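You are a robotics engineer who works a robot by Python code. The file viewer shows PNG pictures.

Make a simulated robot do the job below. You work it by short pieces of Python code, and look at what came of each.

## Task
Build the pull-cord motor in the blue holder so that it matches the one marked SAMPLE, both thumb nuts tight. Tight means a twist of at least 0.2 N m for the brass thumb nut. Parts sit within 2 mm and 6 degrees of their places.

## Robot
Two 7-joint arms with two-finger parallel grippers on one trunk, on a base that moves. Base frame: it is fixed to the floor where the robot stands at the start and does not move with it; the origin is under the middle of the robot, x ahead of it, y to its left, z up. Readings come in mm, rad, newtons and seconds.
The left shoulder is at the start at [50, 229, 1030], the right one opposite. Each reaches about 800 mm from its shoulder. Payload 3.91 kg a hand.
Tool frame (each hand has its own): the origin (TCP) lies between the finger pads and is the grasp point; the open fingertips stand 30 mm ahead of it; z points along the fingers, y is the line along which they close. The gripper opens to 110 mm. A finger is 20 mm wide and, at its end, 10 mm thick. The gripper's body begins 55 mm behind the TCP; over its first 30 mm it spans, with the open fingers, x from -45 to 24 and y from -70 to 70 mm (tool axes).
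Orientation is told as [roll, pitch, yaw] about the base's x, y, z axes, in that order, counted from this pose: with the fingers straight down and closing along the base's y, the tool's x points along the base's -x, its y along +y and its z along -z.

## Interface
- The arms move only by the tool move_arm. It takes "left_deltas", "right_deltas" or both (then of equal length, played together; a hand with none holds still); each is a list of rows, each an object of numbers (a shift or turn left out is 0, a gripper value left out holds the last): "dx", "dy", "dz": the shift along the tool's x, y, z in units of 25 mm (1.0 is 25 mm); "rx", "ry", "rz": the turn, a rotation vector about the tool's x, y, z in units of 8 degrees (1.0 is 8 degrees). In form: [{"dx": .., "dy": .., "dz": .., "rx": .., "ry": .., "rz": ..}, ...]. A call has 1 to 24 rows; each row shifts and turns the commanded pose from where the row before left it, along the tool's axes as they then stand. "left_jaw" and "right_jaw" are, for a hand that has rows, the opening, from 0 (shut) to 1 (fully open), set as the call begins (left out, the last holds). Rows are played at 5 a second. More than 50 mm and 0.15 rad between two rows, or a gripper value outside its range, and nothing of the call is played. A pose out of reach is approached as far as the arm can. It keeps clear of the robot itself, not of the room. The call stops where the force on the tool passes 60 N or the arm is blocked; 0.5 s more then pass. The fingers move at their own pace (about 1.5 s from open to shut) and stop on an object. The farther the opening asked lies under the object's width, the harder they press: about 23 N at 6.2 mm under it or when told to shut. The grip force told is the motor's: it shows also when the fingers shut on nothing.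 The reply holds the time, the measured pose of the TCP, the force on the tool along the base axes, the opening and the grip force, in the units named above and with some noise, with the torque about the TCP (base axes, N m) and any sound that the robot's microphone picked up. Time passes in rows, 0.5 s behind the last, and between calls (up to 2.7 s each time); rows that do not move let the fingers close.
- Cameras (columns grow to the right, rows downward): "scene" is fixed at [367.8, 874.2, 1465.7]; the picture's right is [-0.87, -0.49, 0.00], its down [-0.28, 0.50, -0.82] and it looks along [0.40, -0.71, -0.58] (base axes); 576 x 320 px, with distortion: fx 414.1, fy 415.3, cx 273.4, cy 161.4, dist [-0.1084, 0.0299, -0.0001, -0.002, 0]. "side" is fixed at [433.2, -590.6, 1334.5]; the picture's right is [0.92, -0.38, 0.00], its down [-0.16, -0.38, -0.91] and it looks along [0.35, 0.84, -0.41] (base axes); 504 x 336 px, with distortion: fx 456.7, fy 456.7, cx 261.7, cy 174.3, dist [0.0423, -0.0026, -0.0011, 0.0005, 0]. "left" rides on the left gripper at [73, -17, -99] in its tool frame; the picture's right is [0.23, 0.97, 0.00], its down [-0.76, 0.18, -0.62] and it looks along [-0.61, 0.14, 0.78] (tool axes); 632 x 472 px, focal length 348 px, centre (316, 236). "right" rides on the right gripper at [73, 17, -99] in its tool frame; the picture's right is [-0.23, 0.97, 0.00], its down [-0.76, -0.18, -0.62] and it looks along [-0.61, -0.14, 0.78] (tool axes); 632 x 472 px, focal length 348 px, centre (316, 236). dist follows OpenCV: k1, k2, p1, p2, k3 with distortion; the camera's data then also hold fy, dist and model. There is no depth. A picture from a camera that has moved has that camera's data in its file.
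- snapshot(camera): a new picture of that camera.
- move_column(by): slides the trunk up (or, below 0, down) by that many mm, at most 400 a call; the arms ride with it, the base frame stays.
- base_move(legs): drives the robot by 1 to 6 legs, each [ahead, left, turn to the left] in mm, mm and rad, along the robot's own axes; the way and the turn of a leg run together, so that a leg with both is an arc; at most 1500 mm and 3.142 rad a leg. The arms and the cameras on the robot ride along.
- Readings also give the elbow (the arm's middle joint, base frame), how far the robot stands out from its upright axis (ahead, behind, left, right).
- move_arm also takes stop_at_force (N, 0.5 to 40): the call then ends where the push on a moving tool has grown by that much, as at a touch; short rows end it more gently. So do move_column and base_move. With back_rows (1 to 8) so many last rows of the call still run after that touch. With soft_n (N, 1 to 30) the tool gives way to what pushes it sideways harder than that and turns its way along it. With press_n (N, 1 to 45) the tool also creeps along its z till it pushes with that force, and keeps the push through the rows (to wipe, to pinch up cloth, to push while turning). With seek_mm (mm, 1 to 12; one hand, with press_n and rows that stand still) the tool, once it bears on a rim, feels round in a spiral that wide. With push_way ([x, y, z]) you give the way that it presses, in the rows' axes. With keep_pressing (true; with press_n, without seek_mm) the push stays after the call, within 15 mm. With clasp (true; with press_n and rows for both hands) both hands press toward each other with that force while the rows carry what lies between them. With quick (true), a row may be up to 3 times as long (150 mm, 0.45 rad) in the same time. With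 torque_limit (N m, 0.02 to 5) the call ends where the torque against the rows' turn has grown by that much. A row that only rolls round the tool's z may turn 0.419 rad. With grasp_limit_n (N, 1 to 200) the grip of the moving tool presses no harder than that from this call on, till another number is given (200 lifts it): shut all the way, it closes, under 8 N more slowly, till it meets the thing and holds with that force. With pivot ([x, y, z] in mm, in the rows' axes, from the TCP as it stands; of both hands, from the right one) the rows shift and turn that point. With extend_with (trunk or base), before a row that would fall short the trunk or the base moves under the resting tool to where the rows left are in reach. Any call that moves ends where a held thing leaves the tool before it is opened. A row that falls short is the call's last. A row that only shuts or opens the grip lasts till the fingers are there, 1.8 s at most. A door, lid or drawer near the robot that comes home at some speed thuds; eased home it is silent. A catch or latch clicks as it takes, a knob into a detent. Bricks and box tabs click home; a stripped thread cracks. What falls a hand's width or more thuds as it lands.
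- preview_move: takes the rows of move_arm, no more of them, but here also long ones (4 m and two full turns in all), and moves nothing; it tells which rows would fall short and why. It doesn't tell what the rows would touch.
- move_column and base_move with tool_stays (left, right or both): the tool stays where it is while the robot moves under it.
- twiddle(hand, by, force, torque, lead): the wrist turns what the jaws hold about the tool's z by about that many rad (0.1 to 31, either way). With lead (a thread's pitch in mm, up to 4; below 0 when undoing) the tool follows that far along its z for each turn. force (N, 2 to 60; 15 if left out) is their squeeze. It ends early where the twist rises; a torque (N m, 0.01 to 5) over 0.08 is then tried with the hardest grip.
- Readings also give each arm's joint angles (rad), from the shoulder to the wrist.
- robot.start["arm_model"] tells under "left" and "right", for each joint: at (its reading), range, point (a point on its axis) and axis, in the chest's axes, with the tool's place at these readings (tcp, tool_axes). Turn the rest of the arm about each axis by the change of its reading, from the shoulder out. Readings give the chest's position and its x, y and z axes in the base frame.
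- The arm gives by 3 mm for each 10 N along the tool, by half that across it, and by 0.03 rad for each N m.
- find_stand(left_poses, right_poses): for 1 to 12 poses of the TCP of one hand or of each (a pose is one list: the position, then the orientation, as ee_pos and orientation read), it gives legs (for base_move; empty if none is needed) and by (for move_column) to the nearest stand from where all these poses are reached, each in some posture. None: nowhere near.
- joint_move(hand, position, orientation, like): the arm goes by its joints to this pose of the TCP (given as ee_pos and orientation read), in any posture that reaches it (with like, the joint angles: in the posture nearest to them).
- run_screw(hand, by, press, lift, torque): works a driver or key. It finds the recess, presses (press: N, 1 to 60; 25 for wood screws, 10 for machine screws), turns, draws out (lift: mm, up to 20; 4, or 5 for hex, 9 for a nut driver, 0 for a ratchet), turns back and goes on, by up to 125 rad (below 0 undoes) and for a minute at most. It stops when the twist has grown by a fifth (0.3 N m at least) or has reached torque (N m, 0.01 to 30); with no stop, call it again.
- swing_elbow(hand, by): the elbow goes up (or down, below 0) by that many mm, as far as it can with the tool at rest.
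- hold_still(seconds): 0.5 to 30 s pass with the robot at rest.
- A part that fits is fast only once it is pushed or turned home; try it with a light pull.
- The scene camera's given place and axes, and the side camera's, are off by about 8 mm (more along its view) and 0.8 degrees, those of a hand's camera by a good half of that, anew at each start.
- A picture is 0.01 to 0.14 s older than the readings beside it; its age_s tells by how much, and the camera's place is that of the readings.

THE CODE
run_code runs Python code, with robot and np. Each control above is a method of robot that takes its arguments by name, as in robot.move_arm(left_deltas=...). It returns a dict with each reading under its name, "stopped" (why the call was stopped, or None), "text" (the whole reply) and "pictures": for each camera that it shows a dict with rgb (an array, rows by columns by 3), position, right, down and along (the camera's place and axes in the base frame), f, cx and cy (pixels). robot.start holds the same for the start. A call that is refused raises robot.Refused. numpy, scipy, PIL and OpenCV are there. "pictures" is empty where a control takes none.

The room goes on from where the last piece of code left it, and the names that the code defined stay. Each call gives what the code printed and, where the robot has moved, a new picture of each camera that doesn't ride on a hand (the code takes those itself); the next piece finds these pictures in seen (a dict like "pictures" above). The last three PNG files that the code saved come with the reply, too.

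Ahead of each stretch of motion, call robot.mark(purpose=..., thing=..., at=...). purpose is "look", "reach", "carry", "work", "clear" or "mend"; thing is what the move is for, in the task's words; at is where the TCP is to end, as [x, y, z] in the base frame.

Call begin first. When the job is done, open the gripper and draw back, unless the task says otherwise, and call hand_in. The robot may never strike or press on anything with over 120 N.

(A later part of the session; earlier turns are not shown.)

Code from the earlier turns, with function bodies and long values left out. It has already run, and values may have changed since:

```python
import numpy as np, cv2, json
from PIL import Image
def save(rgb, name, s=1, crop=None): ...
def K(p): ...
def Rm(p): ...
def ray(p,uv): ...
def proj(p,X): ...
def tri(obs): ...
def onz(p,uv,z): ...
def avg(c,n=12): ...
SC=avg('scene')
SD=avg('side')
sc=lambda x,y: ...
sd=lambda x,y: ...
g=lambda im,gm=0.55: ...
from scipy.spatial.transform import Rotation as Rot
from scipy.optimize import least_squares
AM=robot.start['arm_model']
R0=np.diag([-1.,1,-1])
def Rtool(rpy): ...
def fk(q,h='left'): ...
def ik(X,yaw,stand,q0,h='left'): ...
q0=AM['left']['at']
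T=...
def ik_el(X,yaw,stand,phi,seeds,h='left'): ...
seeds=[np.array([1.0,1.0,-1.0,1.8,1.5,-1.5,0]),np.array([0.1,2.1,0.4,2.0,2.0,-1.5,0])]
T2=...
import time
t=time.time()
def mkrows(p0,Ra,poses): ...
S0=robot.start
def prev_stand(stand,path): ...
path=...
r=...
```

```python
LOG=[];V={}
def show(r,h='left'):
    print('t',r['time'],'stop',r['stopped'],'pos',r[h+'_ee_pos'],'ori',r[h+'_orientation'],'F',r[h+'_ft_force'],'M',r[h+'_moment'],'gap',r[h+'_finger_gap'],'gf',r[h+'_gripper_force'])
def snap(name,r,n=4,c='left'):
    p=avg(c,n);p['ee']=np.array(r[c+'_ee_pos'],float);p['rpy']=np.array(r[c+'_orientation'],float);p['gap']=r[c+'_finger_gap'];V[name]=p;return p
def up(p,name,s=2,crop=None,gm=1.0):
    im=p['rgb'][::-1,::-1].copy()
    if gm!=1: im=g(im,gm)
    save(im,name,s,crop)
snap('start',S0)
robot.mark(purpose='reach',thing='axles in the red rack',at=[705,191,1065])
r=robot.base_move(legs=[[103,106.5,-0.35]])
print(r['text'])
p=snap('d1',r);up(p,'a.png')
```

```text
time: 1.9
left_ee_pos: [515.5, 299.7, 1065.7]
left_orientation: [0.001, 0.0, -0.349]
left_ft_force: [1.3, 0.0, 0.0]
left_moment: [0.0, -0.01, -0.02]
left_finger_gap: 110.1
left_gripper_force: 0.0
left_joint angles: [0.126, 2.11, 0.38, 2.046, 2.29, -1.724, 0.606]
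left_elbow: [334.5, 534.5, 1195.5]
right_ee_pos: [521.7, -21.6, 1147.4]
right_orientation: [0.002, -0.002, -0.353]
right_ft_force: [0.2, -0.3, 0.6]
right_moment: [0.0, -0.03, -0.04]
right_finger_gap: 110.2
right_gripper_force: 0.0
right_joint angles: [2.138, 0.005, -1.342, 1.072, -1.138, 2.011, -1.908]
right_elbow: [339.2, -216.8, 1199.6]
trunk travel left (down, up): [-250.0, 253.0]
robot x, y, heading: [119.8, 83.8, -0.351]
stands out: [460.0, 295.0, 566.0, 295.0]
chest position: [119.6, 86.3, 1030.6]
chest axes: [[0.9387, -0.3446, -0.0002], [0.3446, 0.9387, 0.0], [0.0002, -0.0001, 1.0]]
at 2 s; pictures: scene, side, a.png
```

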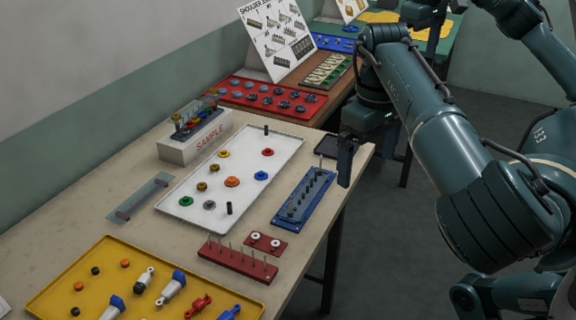

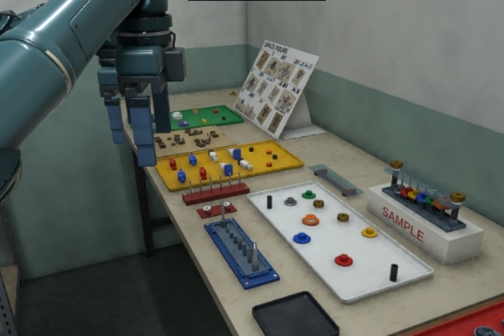

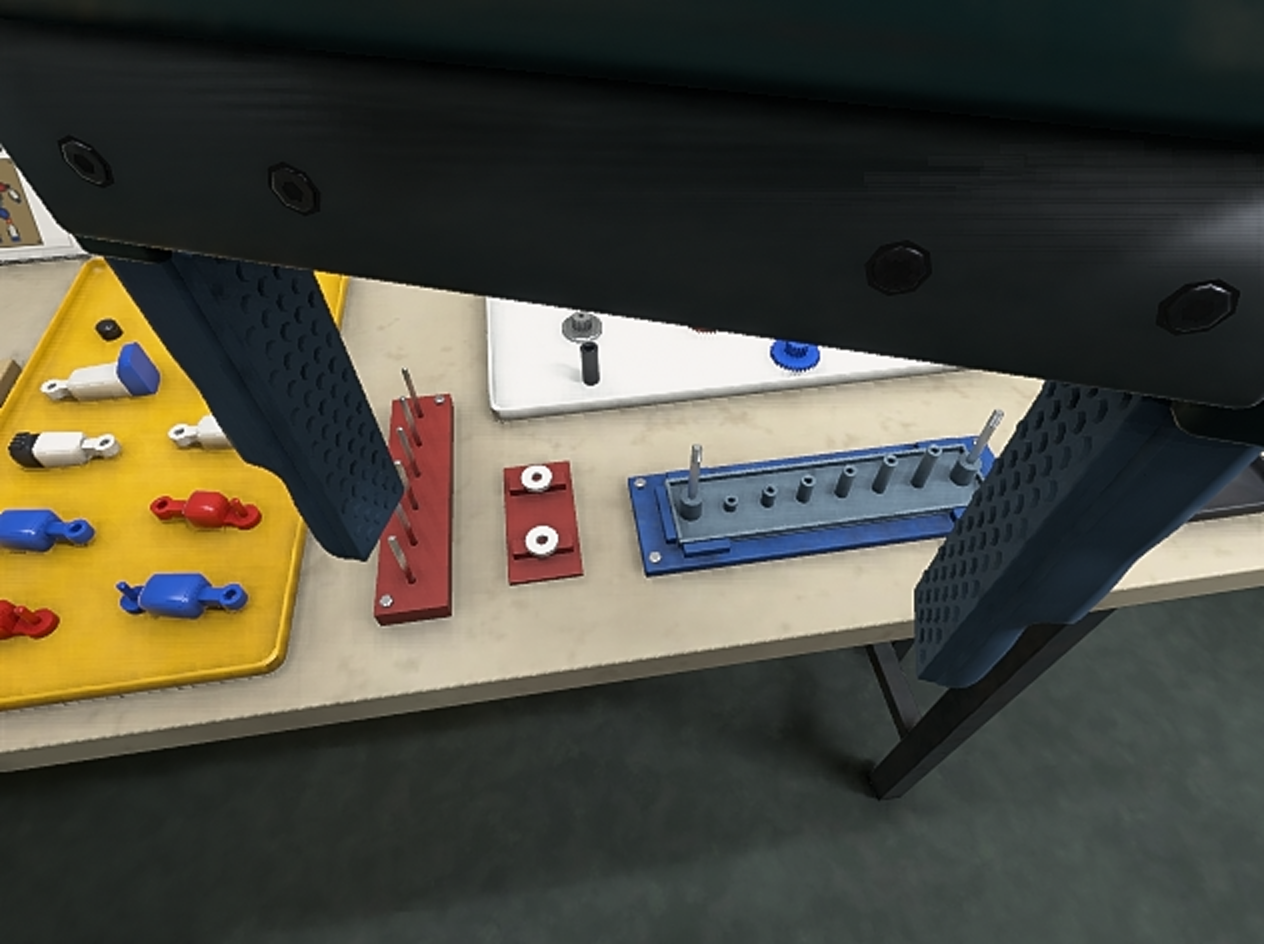

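```python
r=robot.base_move(legs=[[103,106.5,-0.35]])
print(r['text'])
p=snap('d2',r);up(p,'a.png')
```

```text
time: 3.7
left_ee_pos: [705.1, 194.3, 1065.3]
left_orientation: [0.001, 0.0, -0.696]
left_ft_force: [0.4, 0.3, 0.0]
left_moment: [0.0, 0.03, -0.03]
left_finger_gap: 110.1
left_gripper_force: 0.2
left_joint angles: [0.126, 2.11, 0.38, 2.046, 2.29, -1.724, 0.606]
left_elbow: [613.3, 472.1, 1197.7]
right_ee_pos: [601.0, -112.0, 1145.9]
right_orientation: [0.003, -0.001, -0.699]
right_ft_force: [0.4, 0.4, 0.7]
right_moment: [-0.02, -0.02, -0.04]
right_finger_gap: 110.2
right_gripper_force: 0.1
right_joint angles: [2.138, 0.005, -1.342, 1.072, -1.138, 2.011, -1.908]
right_elbow: [361.9, -232.7, 1199.8]
trunk travel left (down, up): [-250.0, 253.0]
robot x, y, heading: [258.4, 129.0, -0.702]
stands out: [460.0, 295.0, 566.0, 295.0]
chest position: [258.8, 128.6, 1029.4]
chest axes: [[0.7659, -0.643, -0.0002], [0.643, 0.7659, -0.0002], [0.0003, 0.0, 1.0]]
at 4 s; pictures: scene, side, a.png
```

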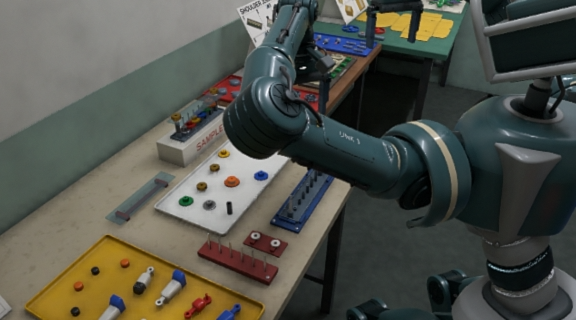

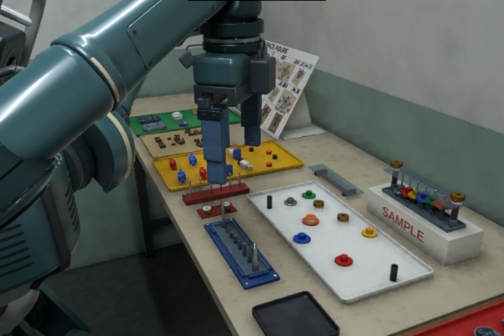

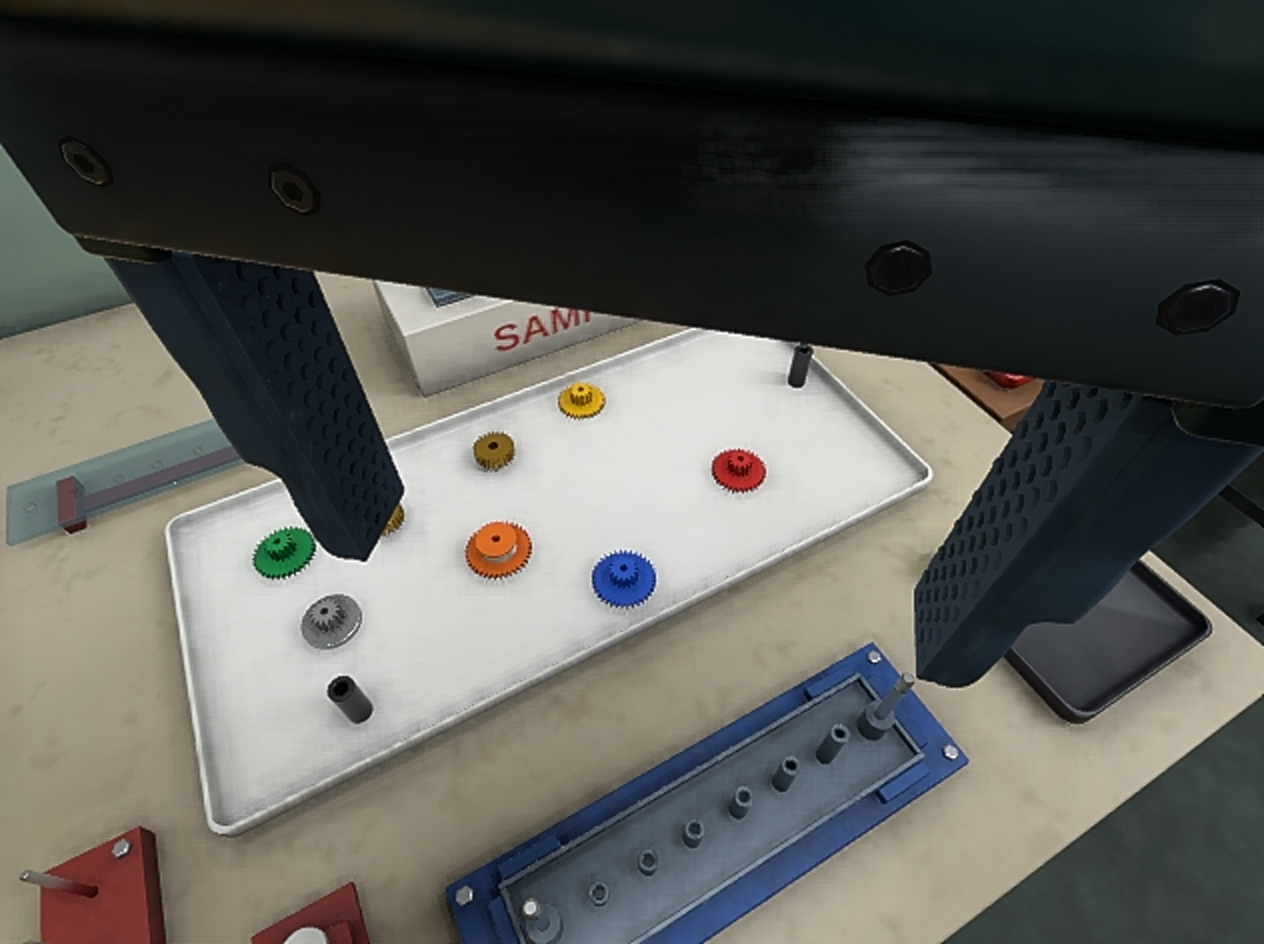

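```python
def flip(p):
    q=dict(p);q['rgb']=p['rgb'][::-1,::-1].copy();q['right']=-np.array(p['right']);q['down']=-np.array(p['down']);q['cx']=315.5;q['cy']=235.5;return q
for k in list(V): V[k]=flip(V[k])
def snap(name,r,n=4,c='left'):
    p=flip(avg(c,n));p['ee']=np.array(r[c+'_ee_pos'],float);p['rpy']=np.array(r[c+'_orientation'],float);p['gap']=r[c+'_finger_gap'];V[name]=p;return p
def zoom(p,box,s,name=None,gm=1.0,pts=None,step=10,lines=None):
    x0,y0,x1,y1=[int(round(b)) for b in box];x0=max(x0,0);y0=max(y0,0)
    im=p['rgb'][y0:y1,x0:x1]
    if gm!=1: im=g(im,gm)
    im=cv2.resize(im,None,fx=s,fy=s,interpolation=cv2.INTER_CUBIC)
    T=lambda u,v:((u-x0+.5)*s-.5,(v-y0+.5)*s-.5)
    for u in range((x0//step+1)*step,x1,step):
        X=int(round(T(u,0)[0]));cv2.line(im,(X,0),(X,8),(255,0,255),1);cv2.putText(im,str(u),(X-12,20),0,0.4,(255,0,255),1)
    for v in range((y0//step+1)*step,y1,step):
        Y=int(round(T(0,v)[1]));cv2.line(im,(0,Y),(8,Y),(255,0,255),1);cv2.putText(im,str(v),(10,Y+4),0,0.4,(255,0,255),1)
    if pts is not None:
        for u,v in np.atleast_2d(pts):
            X,Y=T(u,v);cv2.drawMarker(im,(int(round(X)),int(round(Y))),(255,0,0),cv2.MARKER_CROSS,9,1)
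    if lines is not None:
        for L in lines:
            A=np.array([T(u,v) for u,v in L]);cv2.polylines(im,[(A*16).round().astype(np.int32)],False,(0,255,0),1,cv2.LINE_AA,4)
    if name: Image.fromarray(im).save(name)
    return im
zoom(V['d2'],(215,310,495,472),5,'a.png',gm=0.8)
zoom(V['d2'],(115,180,395,370),5,'b.png')
zoom(V['d1'],(180,145,520,320),4,'c.png')
for k in V:
    p=V[k];R=Rtool(p['rpy']);print(k,R.T@(p['position']-p['ee']),(Rm(p)@R).round(4).tolist())
```

```text
start [ 74.87 -17.2  -99.9 ] [[-0.2243, -0.9745, -0.0008], [0.7614, -0.1759, 0.624], [-0.6082, 0.1395, 0.7814]]
d1 [ 73.34 -16.8  -99.12] [[-0.2261, -0.9741, -0.0013], [0.7614, -0.1776, 0.6235], [-0.6077, 0.14, 0.7817]]
d2 [ 73.75 -18.   -99.52] [[-0.2282, -0.9736, 0.0002], [0.7613, -0.1782, 0.6235], [-0.607, 0.1425, 0.7818]]
at 4 s; pictures: a.png, b.png, c.png
```

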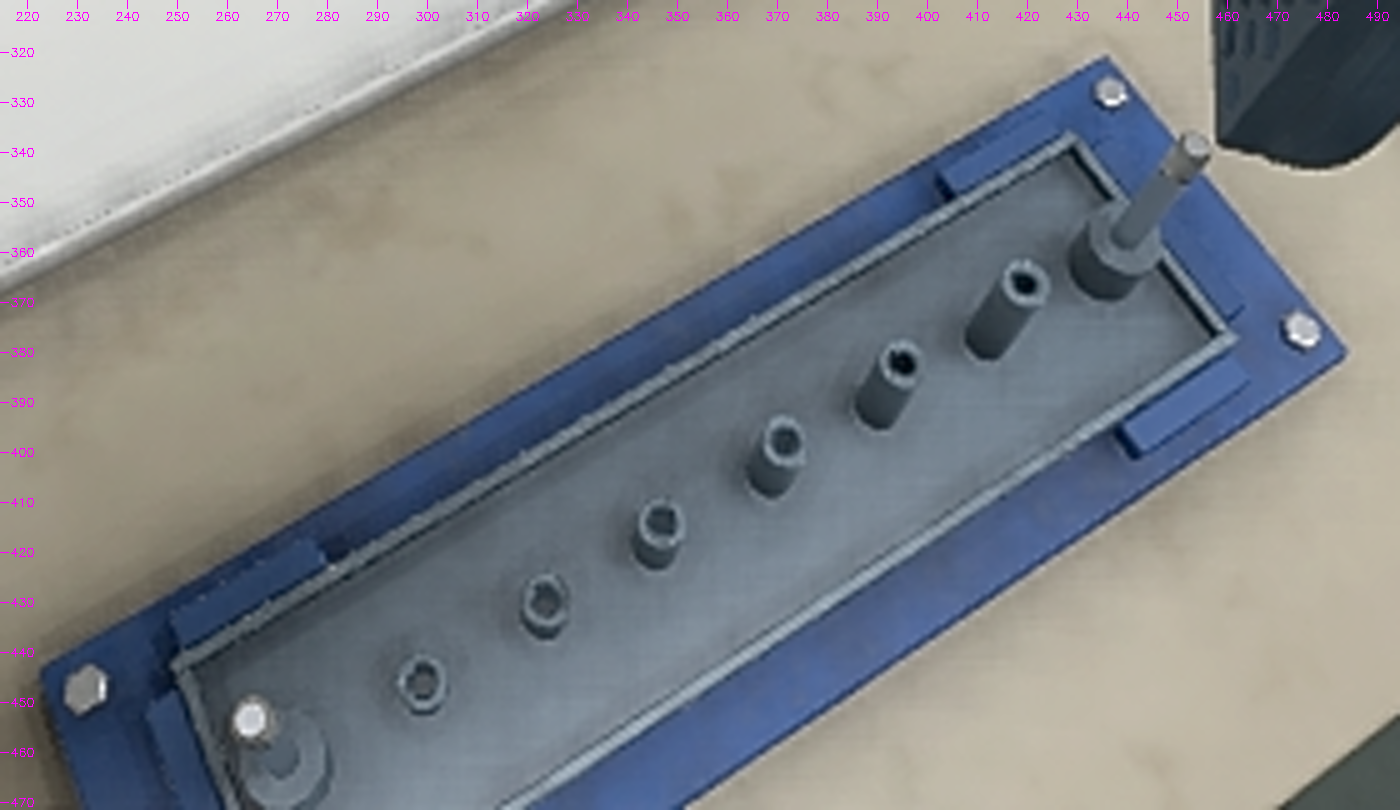

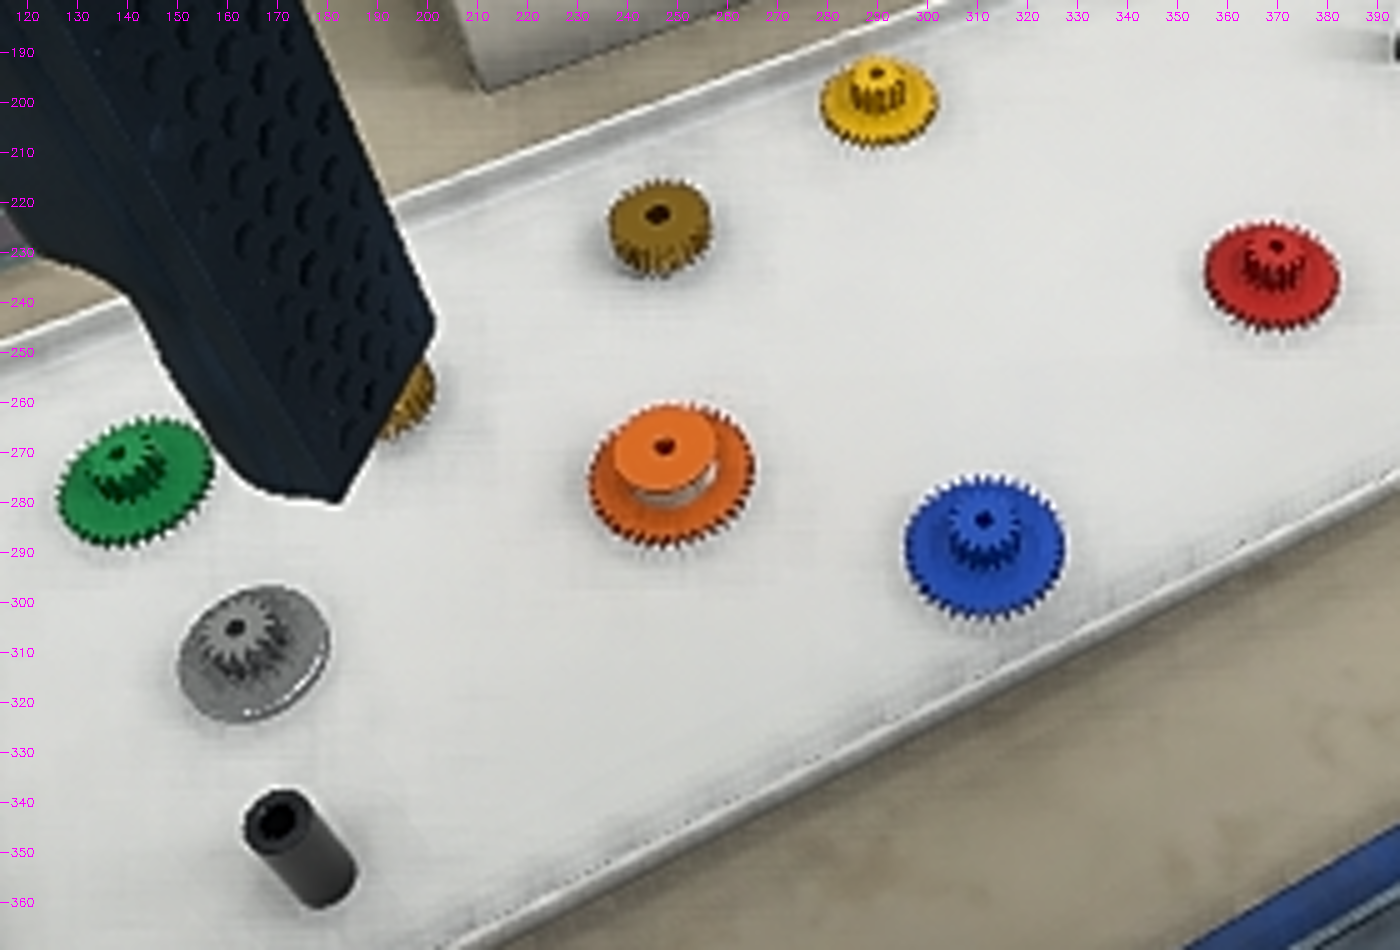

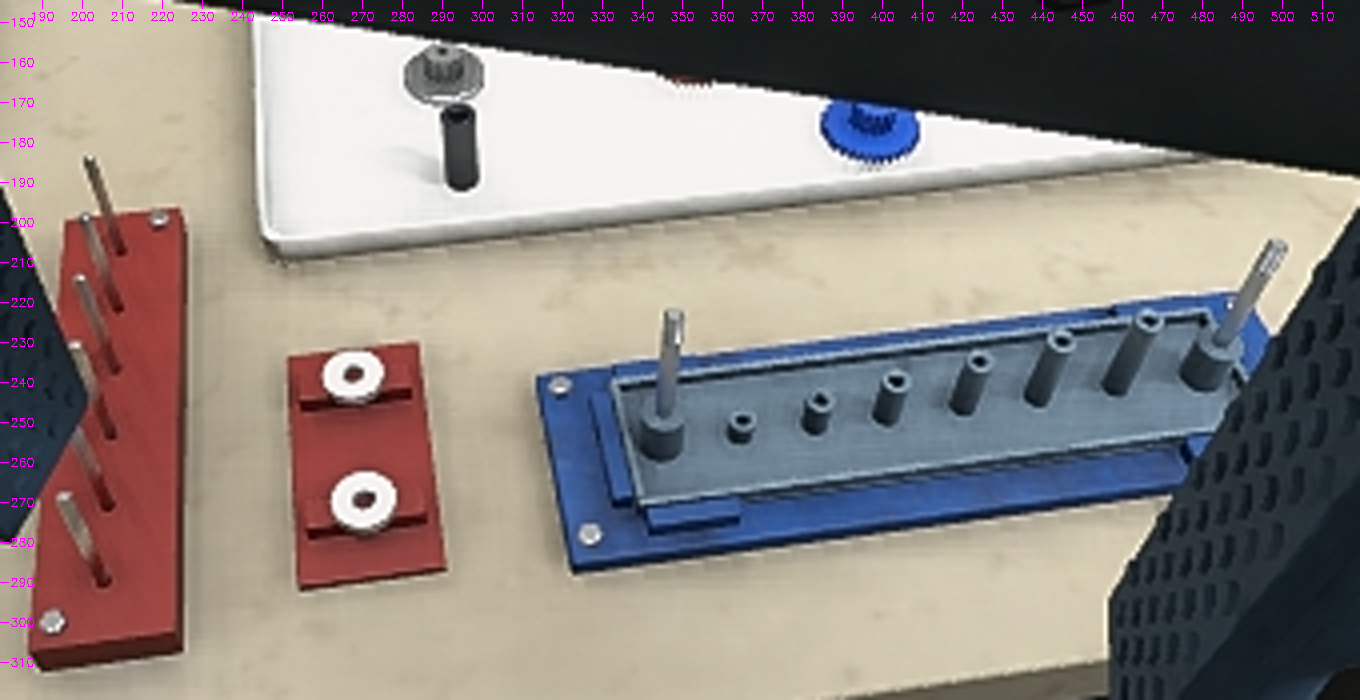

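```python
V['SC']=SC;V['SD']=SD
OBS={}  # (view,name)->(u,v,sigma)
def add(view,box,s,d,sig=0.4):
    for k,(X,Y) in d.items(): OBS[(view,k)]=(box[0]+(X+.5)/s-.5,box[1]+(Y+.5)/s-.5,sig)
add('d2',(215,310),5,dict(b1=(423,682),b2=(545,601),b3=(661,521),b4=(784,441),b5=(902,362),b6=(1024,283),studL=(250,719),studR=(1195,146),hsFL=(86,688),hsFR=(1110,91),hsNR=(1301,329)))
add('d2',(115,180),5,dict(yellow=(877,73),nutB=(657,214),red=(1277,246),orange=(664,447),blue=(984,520),green=(117,453),grey=(235,628),spL=(277,820)))
add('d2',(0,0),2,dict(spR=(803,349),rsF=(121,848),pin1=(25,876),pb1=(93,891)),0.7)
add('d1',(180,145),4,dict(b1=(742,421),b2=(820,402),b3=(897,381),b4=(979,361),b5=(1063,341),b6=(1149,320),studL=(674,314),studR=(1277,244),hsFL=(560,384),hsNL=(590,534),w1=(353,374),w2=(363,499),rsF=(159,217),rsN=(52,621),
  pin1=(89,158),pin2=(85,215),pin3=(80,277),pin4=(75,344),pin6=(64,495),pb1=(121,251),spL=(458,115),grey=(443,51)))
add('SC',(90,70),4,dict(red=(712,317),blue=(684,409),yellow=(535,322),orange=(567,431),green=(384,509),grey=(477,525),nutA=(447,459),nutB=(498,383),spL=(557,530),spR=(705,223),studR=(924,340),w1=(662,662),w2=(741,692),hsFL=(737,603),hsNL=(827,633),rsN=(710,829),
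   pin1=(474,655),pin2=(517,672),pin3=(561,690),pin4=(606,707),pin5=(652,725),pin6=(699,745),pl1=(63,592),pl2=(122,617),pl3=(342,427),pl4=(288,405)),0.8)
add('SD',(170,140),4,dict(red=(695,462),blue=(527,375),yellow=(798,354),orange=(562,302),green=(555,204),grey=(483,232),nutA=(594,246),nutB=(692,301),spL=(398,226),spR=(897,500),studL=(212,250),studR=(340,412),w1=(224,257),w2=(147,273),hsFL=(245,320),hsNL=(152,342),hsNR=(307,573),hsFR=(419,542),
   pin1=(279,130),pin2=(241,136),pin3=(202,143),pin4=(162,150),pin5=(122,157),pin6=(81,164),pl1=(610,97),pl2=(555,108),pl3=(712,226),pl4=(775,210)),0.8)
for k in ('start','d1','d2'): print(k,V[k]['position'],(Rm(V[k])[:,2]*1000))
cnt={}
for (v,k) in OBS: cnt.setdefault(k,[]).append(v)
for k,vs in cnt.items():
    if 'd1' in vs and 'd2' in vs: print(k,*tri([(V[v],OBS[(v,k)][:2]) for v in ('d1','d2')]))
zoom(V['start'],(140,200,240,300),8,'a.png',gm=0.5)
zoom(V['d1'],(140,200,240,300),8,'b.png',gm=0.6)
zoom(V['d2'],(430,260,530,360),8,'c.png',gm=0.6)
```

```text
start [ 224.   318.9 1164.7] [   0.8 -624.  -781.4]
d1 [ 440.8  308.9 1164.8] [   0.3 -623.7 -781.6]
d2 [ 636.9  227.7 1164.8] [  -1.2 -623.7 -781.7]
b1 [682.72 219.51 822.72] [1.01, 1.01]
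b2 [683.56 195.8  827.38] [1.03, 1.03]
b3 [684.67 172.62 832.7 ] [1.07, 1.07]
b4 [685.39 147.94 837.66] [0.93, 0.93]
b5 [686.3  123.09 842.35] [1.17, 1.17]
b6 [687.02  97.54 847.53] [0.97, 0.97]
studL [682.36 244.49 876.67] [0.9, 0.9]
studR [688.28  68.54 875.32] [0.72, 0.72]
hsFL [709.03 271.82 815.64] [0.95, 0.95]
grey [868.08 296.65 823.85] [1.24, 1.24]
spL [812.51 294.57 839.86] [1.03, 1.03]
rsF [792.15 399.86 822.91] [0.93, 0.93]
pin1 [779.7  412.33 863.26] [0.89, 0.89]
pb1 [780.94 412.85 819.52] [1.04, 1.04]
at 4 s; pictures: a.png, b.png, c.png
```

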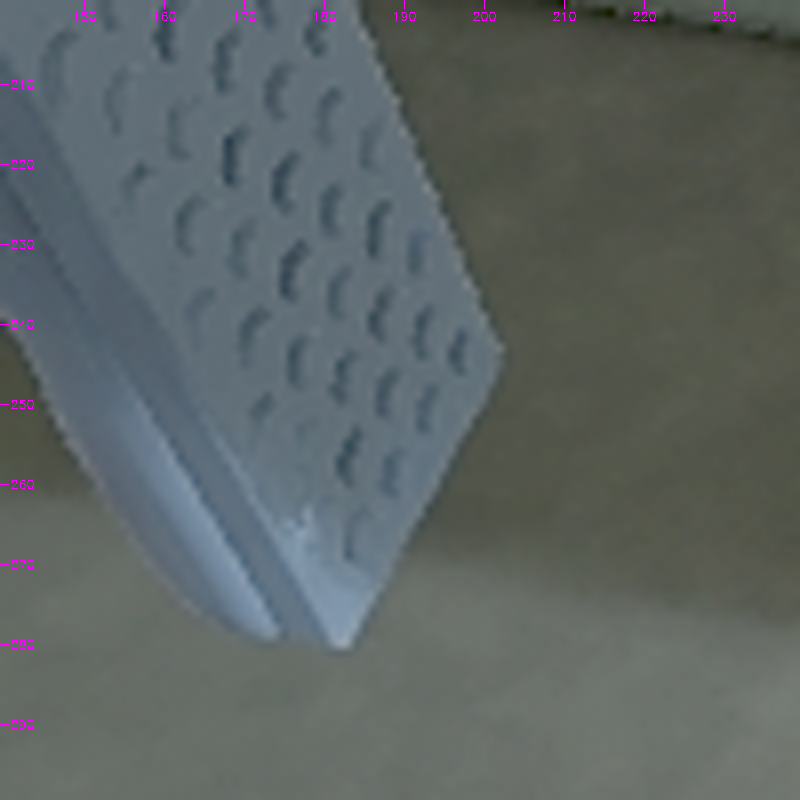

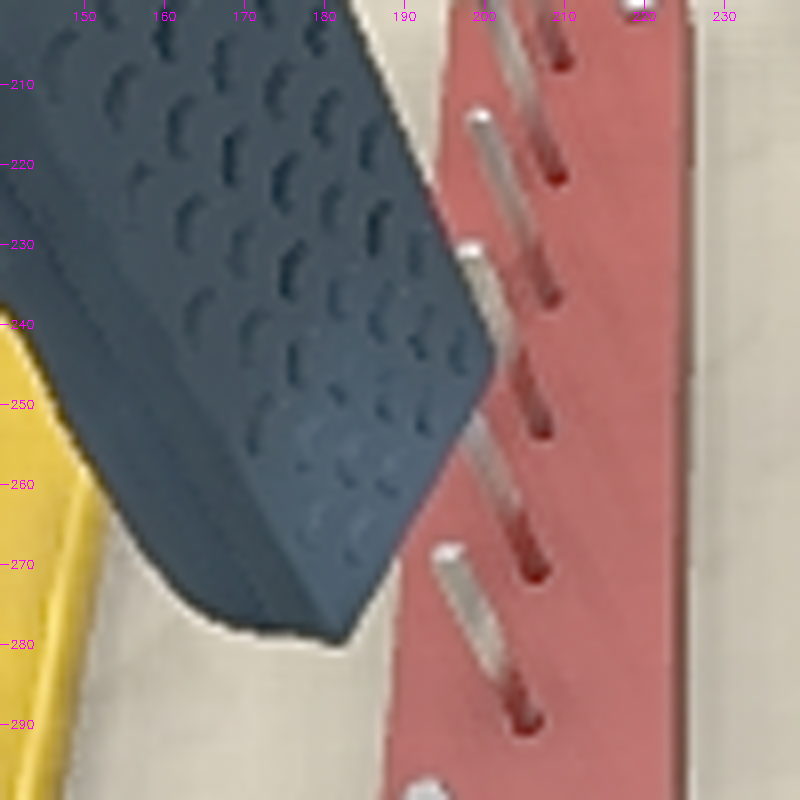

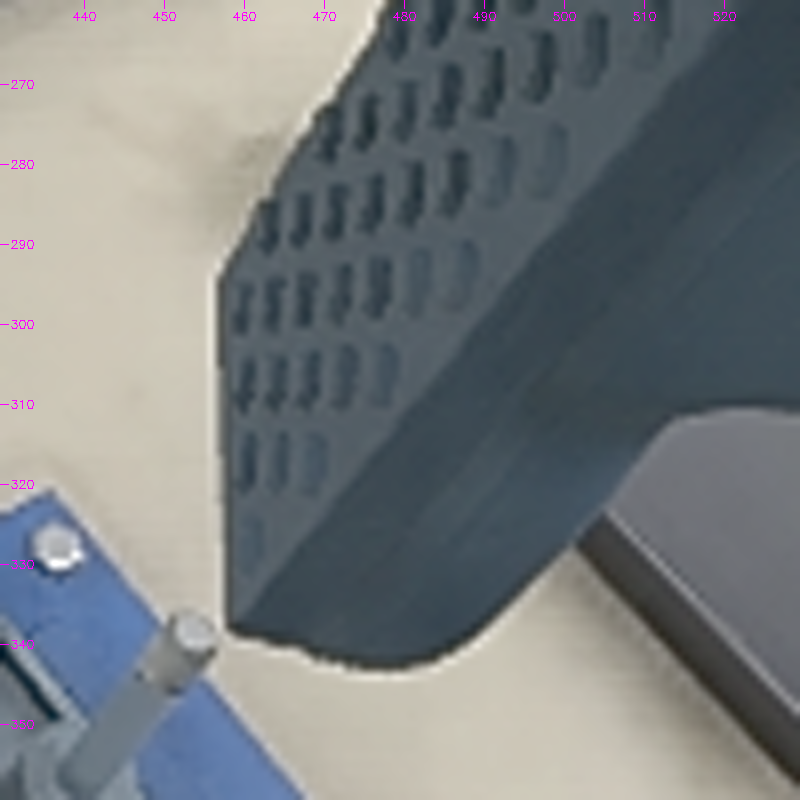

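```python
MT=np.array([73.4,-17.2,-99.3])
MR=np.array([[-0.2262,-0.9741,-0.0006],[0.7614,-0.1772,0.6237],[-0.6076,0.1407,0.7816]])
def orth(M): U,S_,Vt=np.linalg.svd(M);return U@Vt
MR=orth(MR)
def toolpose(p):
    R=orth(Rm(p)).T@MR; return np.array(p['position'],float)-R@MT,R
FING=[(1,-1,110.1,(202.2,243.5)),(1,1,110.1,(182.7,280.7)),(-1,-1,110.1,(456.8,293.7)),(-1,1,110.1,(457.8,338.5))]
CAL=dict(he=np.zeros(6),SC=np.zeros(6),SD=np.zeros(6),fg=np.array([10.,30.,0.]),df=0.)
PT={}
def corr(p,c,df=0.):
    q=dict(p);R=orth(Rm(p));q['position']=np.array(p['position'])+R.T@c[:3]
    R2=Rot.from_rotvec(c[3:6]).as_matrix()@R;q['right'],q['down'],q['along']=R2;q['f']=p['f']+df
    return q
def cam(v,C=None):
    C=C or CAL
    return corr(V[v],C[v]) if v in('SC','SD') else corr(V[v],C['he'],C['df'])
def toolcam(C=None):
    C=C or CAL
    return corr(dict(position=MT,right=MR[0],down=MR[1],along=MR[2],f=348.1,cx=315.5,cy=235.5),C['he'],C['df'])
def fproj(p,X):
    if 'dist' in p: return np.atleast_2d(proj(p,X))
    c=(np.atleast_2d(X)-p['position'])@Rm(p).T
    return c[:,:2]/c[:,2:]*p['f']+[p['cx'],p['cy']]
def BA(verbose=True,usef=True):
    global CAL
    cnt={}
    for (v,k) in OBS: cnt.setdefault(k,[]).append(v)
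    names=[k for k in cnt if len(cnt[k])>=2];idx={k:i for i,k in enumerate(names)}
    X0=np.array([PT[k] if k in PT else tri([(cam(v),OBS[(v,k)][:2]) for v in cnt[k]])[0] for k in names])
    views={}
    for (v,k),o in OBS.items():
        if k in idx: views.setdefault(v,[]).append((idx[k],)+tuple(o))
    views={v:np.array(a) for v,a in views.items()}
    def un(x): return dict(he=x[:6],SC=x[6:12],SD=x[12:18],fg=x[18:21],df=x[21]),x[22:].reshape(-1,3)
    def f(x):
        C,X=un(x);res=[]
        for v,a in views.items(): res.append(((fproj(cam(v,C),X[a[:,0].astype(int)])-a[:,1:3])/a[:,3:4]).ravel())
        tc=toolcam(C)
        if usef:
            for sy,sx,gap,uv in FING: res.append((fproj(tc,[sx*C['fg'][0],sy*(gap/2+C['fg'][2]),C['fg'][1]])[0]-uv)/0.6)
        res+= [C['he']/np.r_[[3]*3,[.008]*3],C['SC']/np.r_[[8]*3,[.014]*3],C['SD']/np.r_[[8]*3,[.014]*3],(C['fg']-[10,30,0])/[1,1,.5],[C['df']/1.0]]
        return np.concatenate(res)
    x0=np.r_[CAL['he'],CAL['SC'],CAL['SD'],CAL['fg'],CAL['df'],X0.ravel()]
    s=least_squares(f,x0,loss='soft_l1',f_scale=2,x_scale='jac')
    CAL,X=un(s.x);cov=np.linalg.inv(s.jac.T@s.jac);sdv=np.sqrt(np.diag(cov))
    for k in names: PT[k]=X[idx[k]]
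    if verbose:
        print('he',CAL['he'][:3],CAL['he'][3:]*1000,'sd',sdv[:3],sdv[3:6]*1000,'fg',CAL['fg'],'df',round(CAL['df'],2),'camtool',toolcam()['position'])
        for v,a in views.items():
            e=fproj(cam(v),X[a[:,0].astype(int)])-a[:,1:3];n=np.linalg.norm(e,axis=1)
            print(v,'rms %.2f'%np.sqrt((n**2).mean()),'worst',names[int(a[n.argmax(),0])],round(n.max(),2))
        tc=toolcam();print('fing',np.array([fproj(tc,[sx*CAL['fg'][0],sy*(gap/2+CAL['fg'][2]),CAL['fg'][1]])[0]-uv for sy,sx,gap,uv in FING]).ravel())
    return {k:sdv[22+3*i:25+3*i] for k,i in idx.items()}
SDV=BA()
for k in sorted(PT): print(k,PT[k],SDV[k])
```

```text
he [-0.54  0.91  4.96] [-3.81  4.02  0.98] sd [0.58 0.71 1.52] [2.09 3.24 2.19] fg [ 9.73 29.39  0.28] df 0.27 camtool [ 71.2  -16.14 -94.85]
d2 rms 0.11 worst pin1 0.37
d1 rms 0.13 worst b5 0.29
SC rms 0.31 worst hsFL 0.58
SD rms 0.33 worst pin1 0.73
fing [ 0.35  0.36 -0.16 -0.6  -0.03 -0.14 -0.09  0.41]
b1 [687.25 220.1  817.91] [0.87 0.8  1.92]
b2 [688.13 196.37 822.65] [0.86 0.77 1.94]
b3 [689.26 173.19 828.06] [0.84 0.75 1.96]
b4 [689.99 148.48 833.12] [0.82 0.74 1.97]
b5 [690.96 123.7  837.87] [0.81 0.75 2.  ]
b6 [691.66  98.16 843.17] [0.79 0.78 2.01]
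blue [824.91 141.22 819.31] [1.35 1.02 2.48]
green [931.27 313.85 819.82] [2.01 1.38 2.64]
grey [873.51 298.19 819.08] [1.5  1.19 2.18]
hsFL [713.64 272.62 810.26] [0.95 0.93 1.89]
hsFR [721.48  43.99 810.36] [0.88 1.18 2.42]
hsNL [657.9  270.7  809.52] [1.36 0.97 2.32]
hsNR [665.79  42.36 810.68] [0.74 1.15 2.39]
nutA [927.71 256.71 818.94] [2.24 2.25 2.79]
nutB [946.08 176.58 818.51] [2.06 1.16 2.67]
orange [875.07 199.46 820.98] [1.69 1.05 2.59]
pb1 [785.36 414.44 814.74] [1.41 1.38 2.13]
pin1 [784.49 414.25 857.94] [1.22 1.22 1.92]
pin2 [759.72 413.41 857.4 ] [1.78 1.23 2.22]
pin3 [733.81 412.63 857.44] [1.71 1.21 2.21]
pin4 [707.74 411.64 857.74] [1.63 1.18 2.21]
pin5 [681.89 410.72 857.82] [1.82 2.15 2.54]
pin6 [656.33 409.85 857.71] [1.49 1.15 2.26]
pl1 [1050.89  459.35  815.49] [3.07 2.54 3.46]
pl2 [1005.44  456.96  815.64] [2.87 2.47 3.31]
pl3 [1011.13  259.04  814.39] [2.59 2.36 3.07]
pl4 [1056.53  259.5   816.03] [2.79 2.42 3.23]
red [864.04  38.8  818.98] [1.49 1.3  2.5 ]
rsF [796.71 401.46 818.1 ] [1.46 1.36 2.18]
rsN [643.57 422.82 816.45] [1.59 1.33 2.63]
spL [816.99 295.7  835.76] [1.22 1.04 2.03]
spR [917.31 -43.27 836.12] [1.84 1.7  2.58]
studL [686.53 245.03 872.04] [0.77 0.66 1.74]
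studR [692.58  69.6  871.78] [0.7  0.77 1.86]
w1 [721.89 337.61 815.34] [1.6  1.11 2.28]
w2 [674.14 336.18 815.63] [1.47 1.05 2.31]
yellow [967.52 104.55 818.82] [2.12 1.27 2.67]
at 4 s; pictures: none, as the robot has not moved
```

```python
YAW=0.0345
def cur(): return toolpose(flip(robot.snapshot(camera='left')['pictures']['left']))
def rounded(pts,rad):
    pts=[np.array(p,float) for p in pts];out=[pts[0]]
    for i in range(1,len(pts)-1):
        a,b,c=pts[i-1:i+2];la=np.linalg.norm(b-a);lc=np.linalg.norm(c-b)
        ri=rad[i-1] if hasattr(rad,'__len__') else rad
        ra=min(ri,la*(1 if i==1 else .5));rc=min(ri,lc*(1 if i==len(pts)-2 else .5))
        A=b+(a-b)/la*ra;C=b+(c-b)/lc*rc
        for t in np.linspace(0,1,15): out.append((1-t)**2*A+2*t*(1-t)*b+t*t*C)
    out.append(pts[-1]);return np.array(out)
def plan(p0,Ra,wps,R1=None,vmax=40,acc=10,rad=35,rot=(0,1),nmin=1):
    R1=Ra if R1 is None else R1
    c=rounded([p0]+list(wps),rad);s=np.r_[0,np.cumsum(np.linalg.norm(np.diff(c,axis=0),axis=1))];L=s[-1]
    w=Rot.from_matrix(Ra.T@R1).as_rotvec()
    for n in range(nmin,25):
        k=np.arange(n);v=np.minimum(np.minimum(acc*(k+.6),acc*(n-k-.4)),vmax)
        if v.sum()<L and n<24: continue
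        fr=np.cumsum(v)/v.sum()
        t=np.clip(((k+1)/n-rot[0])/(rot[1]-rot[0]),0,1);a=.6*t+.4*t*t*(3-2*t)
        if np.max(np.diff(np.r_[0,a]))*np.linalg.norm(w)<0.145: break
    return [(np.array([np.interp(f*L,s,c[:,j]) for j in range(3)]),Ra@Rot.from_rotvec(w*ai).as_matrix()) for f,ai in zip(fr,a)]
EE=[]
def after(r,tgt=None):
    p,R=cur();EE.append((p,R,np.array(r['left_ee_pos']),np.array(r['left_orientation'])))
    rpy=Rot.from_matrix(R@R0).as_euler('xyz')
    print('t',r['time'],'stop',r['stopped'],'| pos',p,'rpy(mrad)',rpy*1000,'' if tgt is None else 'err %s'%(p-tgt),'| F',r['left_ft_force'],'M',r['left_moment'],'gap',r['left_finger_gap'],'gf',r['left_gripper_force'])
    known=('time','left_','right_','trunk','robot x','stands','chest')
    for l in r['text'].split('\n'):
        if not l.startswith(known): print('   >>',l)
    return r
def go(wps,yaw=None,jaw=None,R1=None,vmax=40,acc=10,rad=35,rot=(0,1),nmin=1,frm=None,**kw):
    p0,Ra=cur() if frm is None else frm
    if yaw is not None: R1=Rtool([0,0,yaw])
    rows=mkrows(p0,Ra,plan(p0,Ra,wps,R1,vmax,acc,rad,rot,nmin))
    if jaw is not None: kw['left_jaw']=jaw/110.
    pv=robot.preview_move(left_deltas=rows)
    if 'every row' not in pv['text']: raise RuntimeError(pv['text'])
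    global r
    r=robot.move_arm(left_deltas=rows,**kw)
    return after(r,np.array(wps[-1],float))
robot.mark(purpose='reach',thing='first axle in the red rack',at=[656,410,876])
go([[655,365,965]],yaw=YAW,jaw=18)
print(r['left_joint angles'],r['left_elbow'],r['chest position'])
p=snap('a0',r);save(p['rgb'],'a.png',2)
```

```text
t 6.0 stop None | pos [655.94 362.73 964.91] rpy(mrad) [ 2.4   3.21 34.31] err [ 0.94 -2.27 -0.09] | F [1.2, -0.6, 1.0] M [0.03, 0.02, -0.04] gap 18.5 gf 0.1
   >> left joints allow a turn about the tool's z of: [4.014, -2.269]
[1.154, 2.412, -0.866, 2.388, 2.084, -1.618, 0.829] [432.0, 562.2, 1131.9] [260.3, 127.9, 1028.1]
at 6 s; pictures: scene, side, a.png
```

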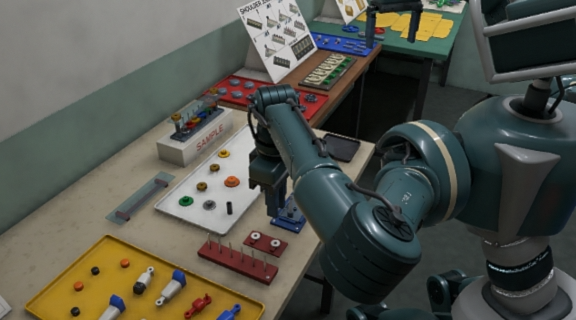

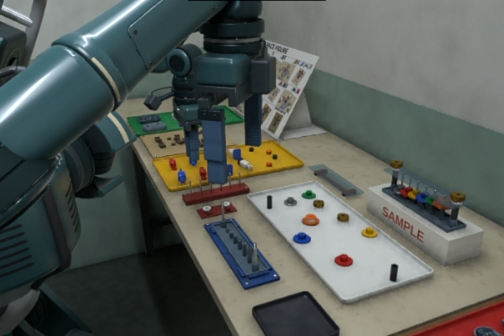

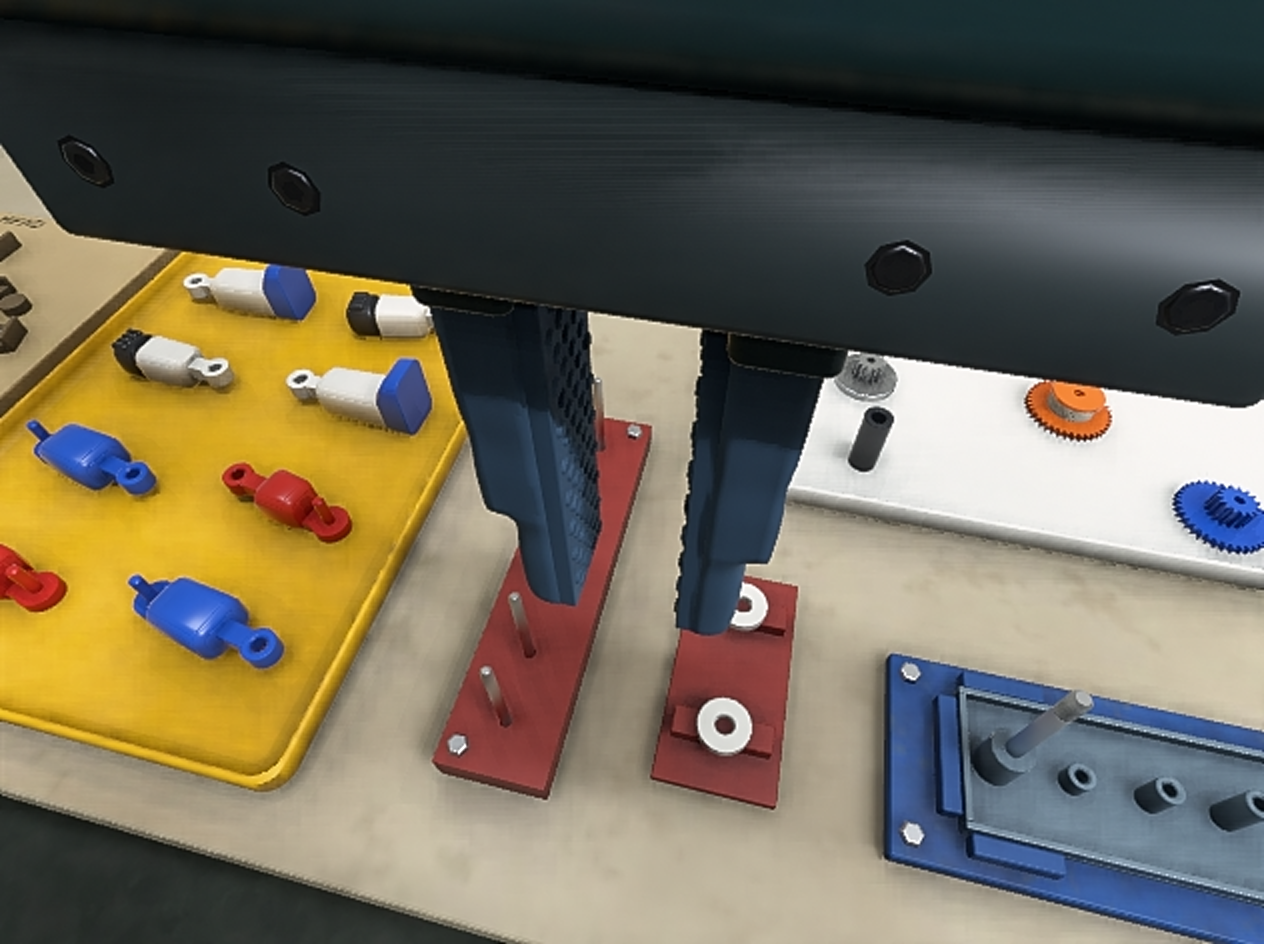

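```python
print(cur()[0])
p=snap('a0',r)
pts=fproj(cam('a0'),[PT[k] for k in PT])
zoom(p,(430,310,632,440),6,'a.png',gm=0.8,pts=pts)
zoom(p,(205,280,410,410),6,'b.png',gm=0.8,pts=pts)
zoom(p,(280,170,632,290),4,'c.png',gm=0.8,pts=pts)
```

```text
[655.94 362.73 964.91]
at 6 s; pictures: a.png, b.png, c.png
```

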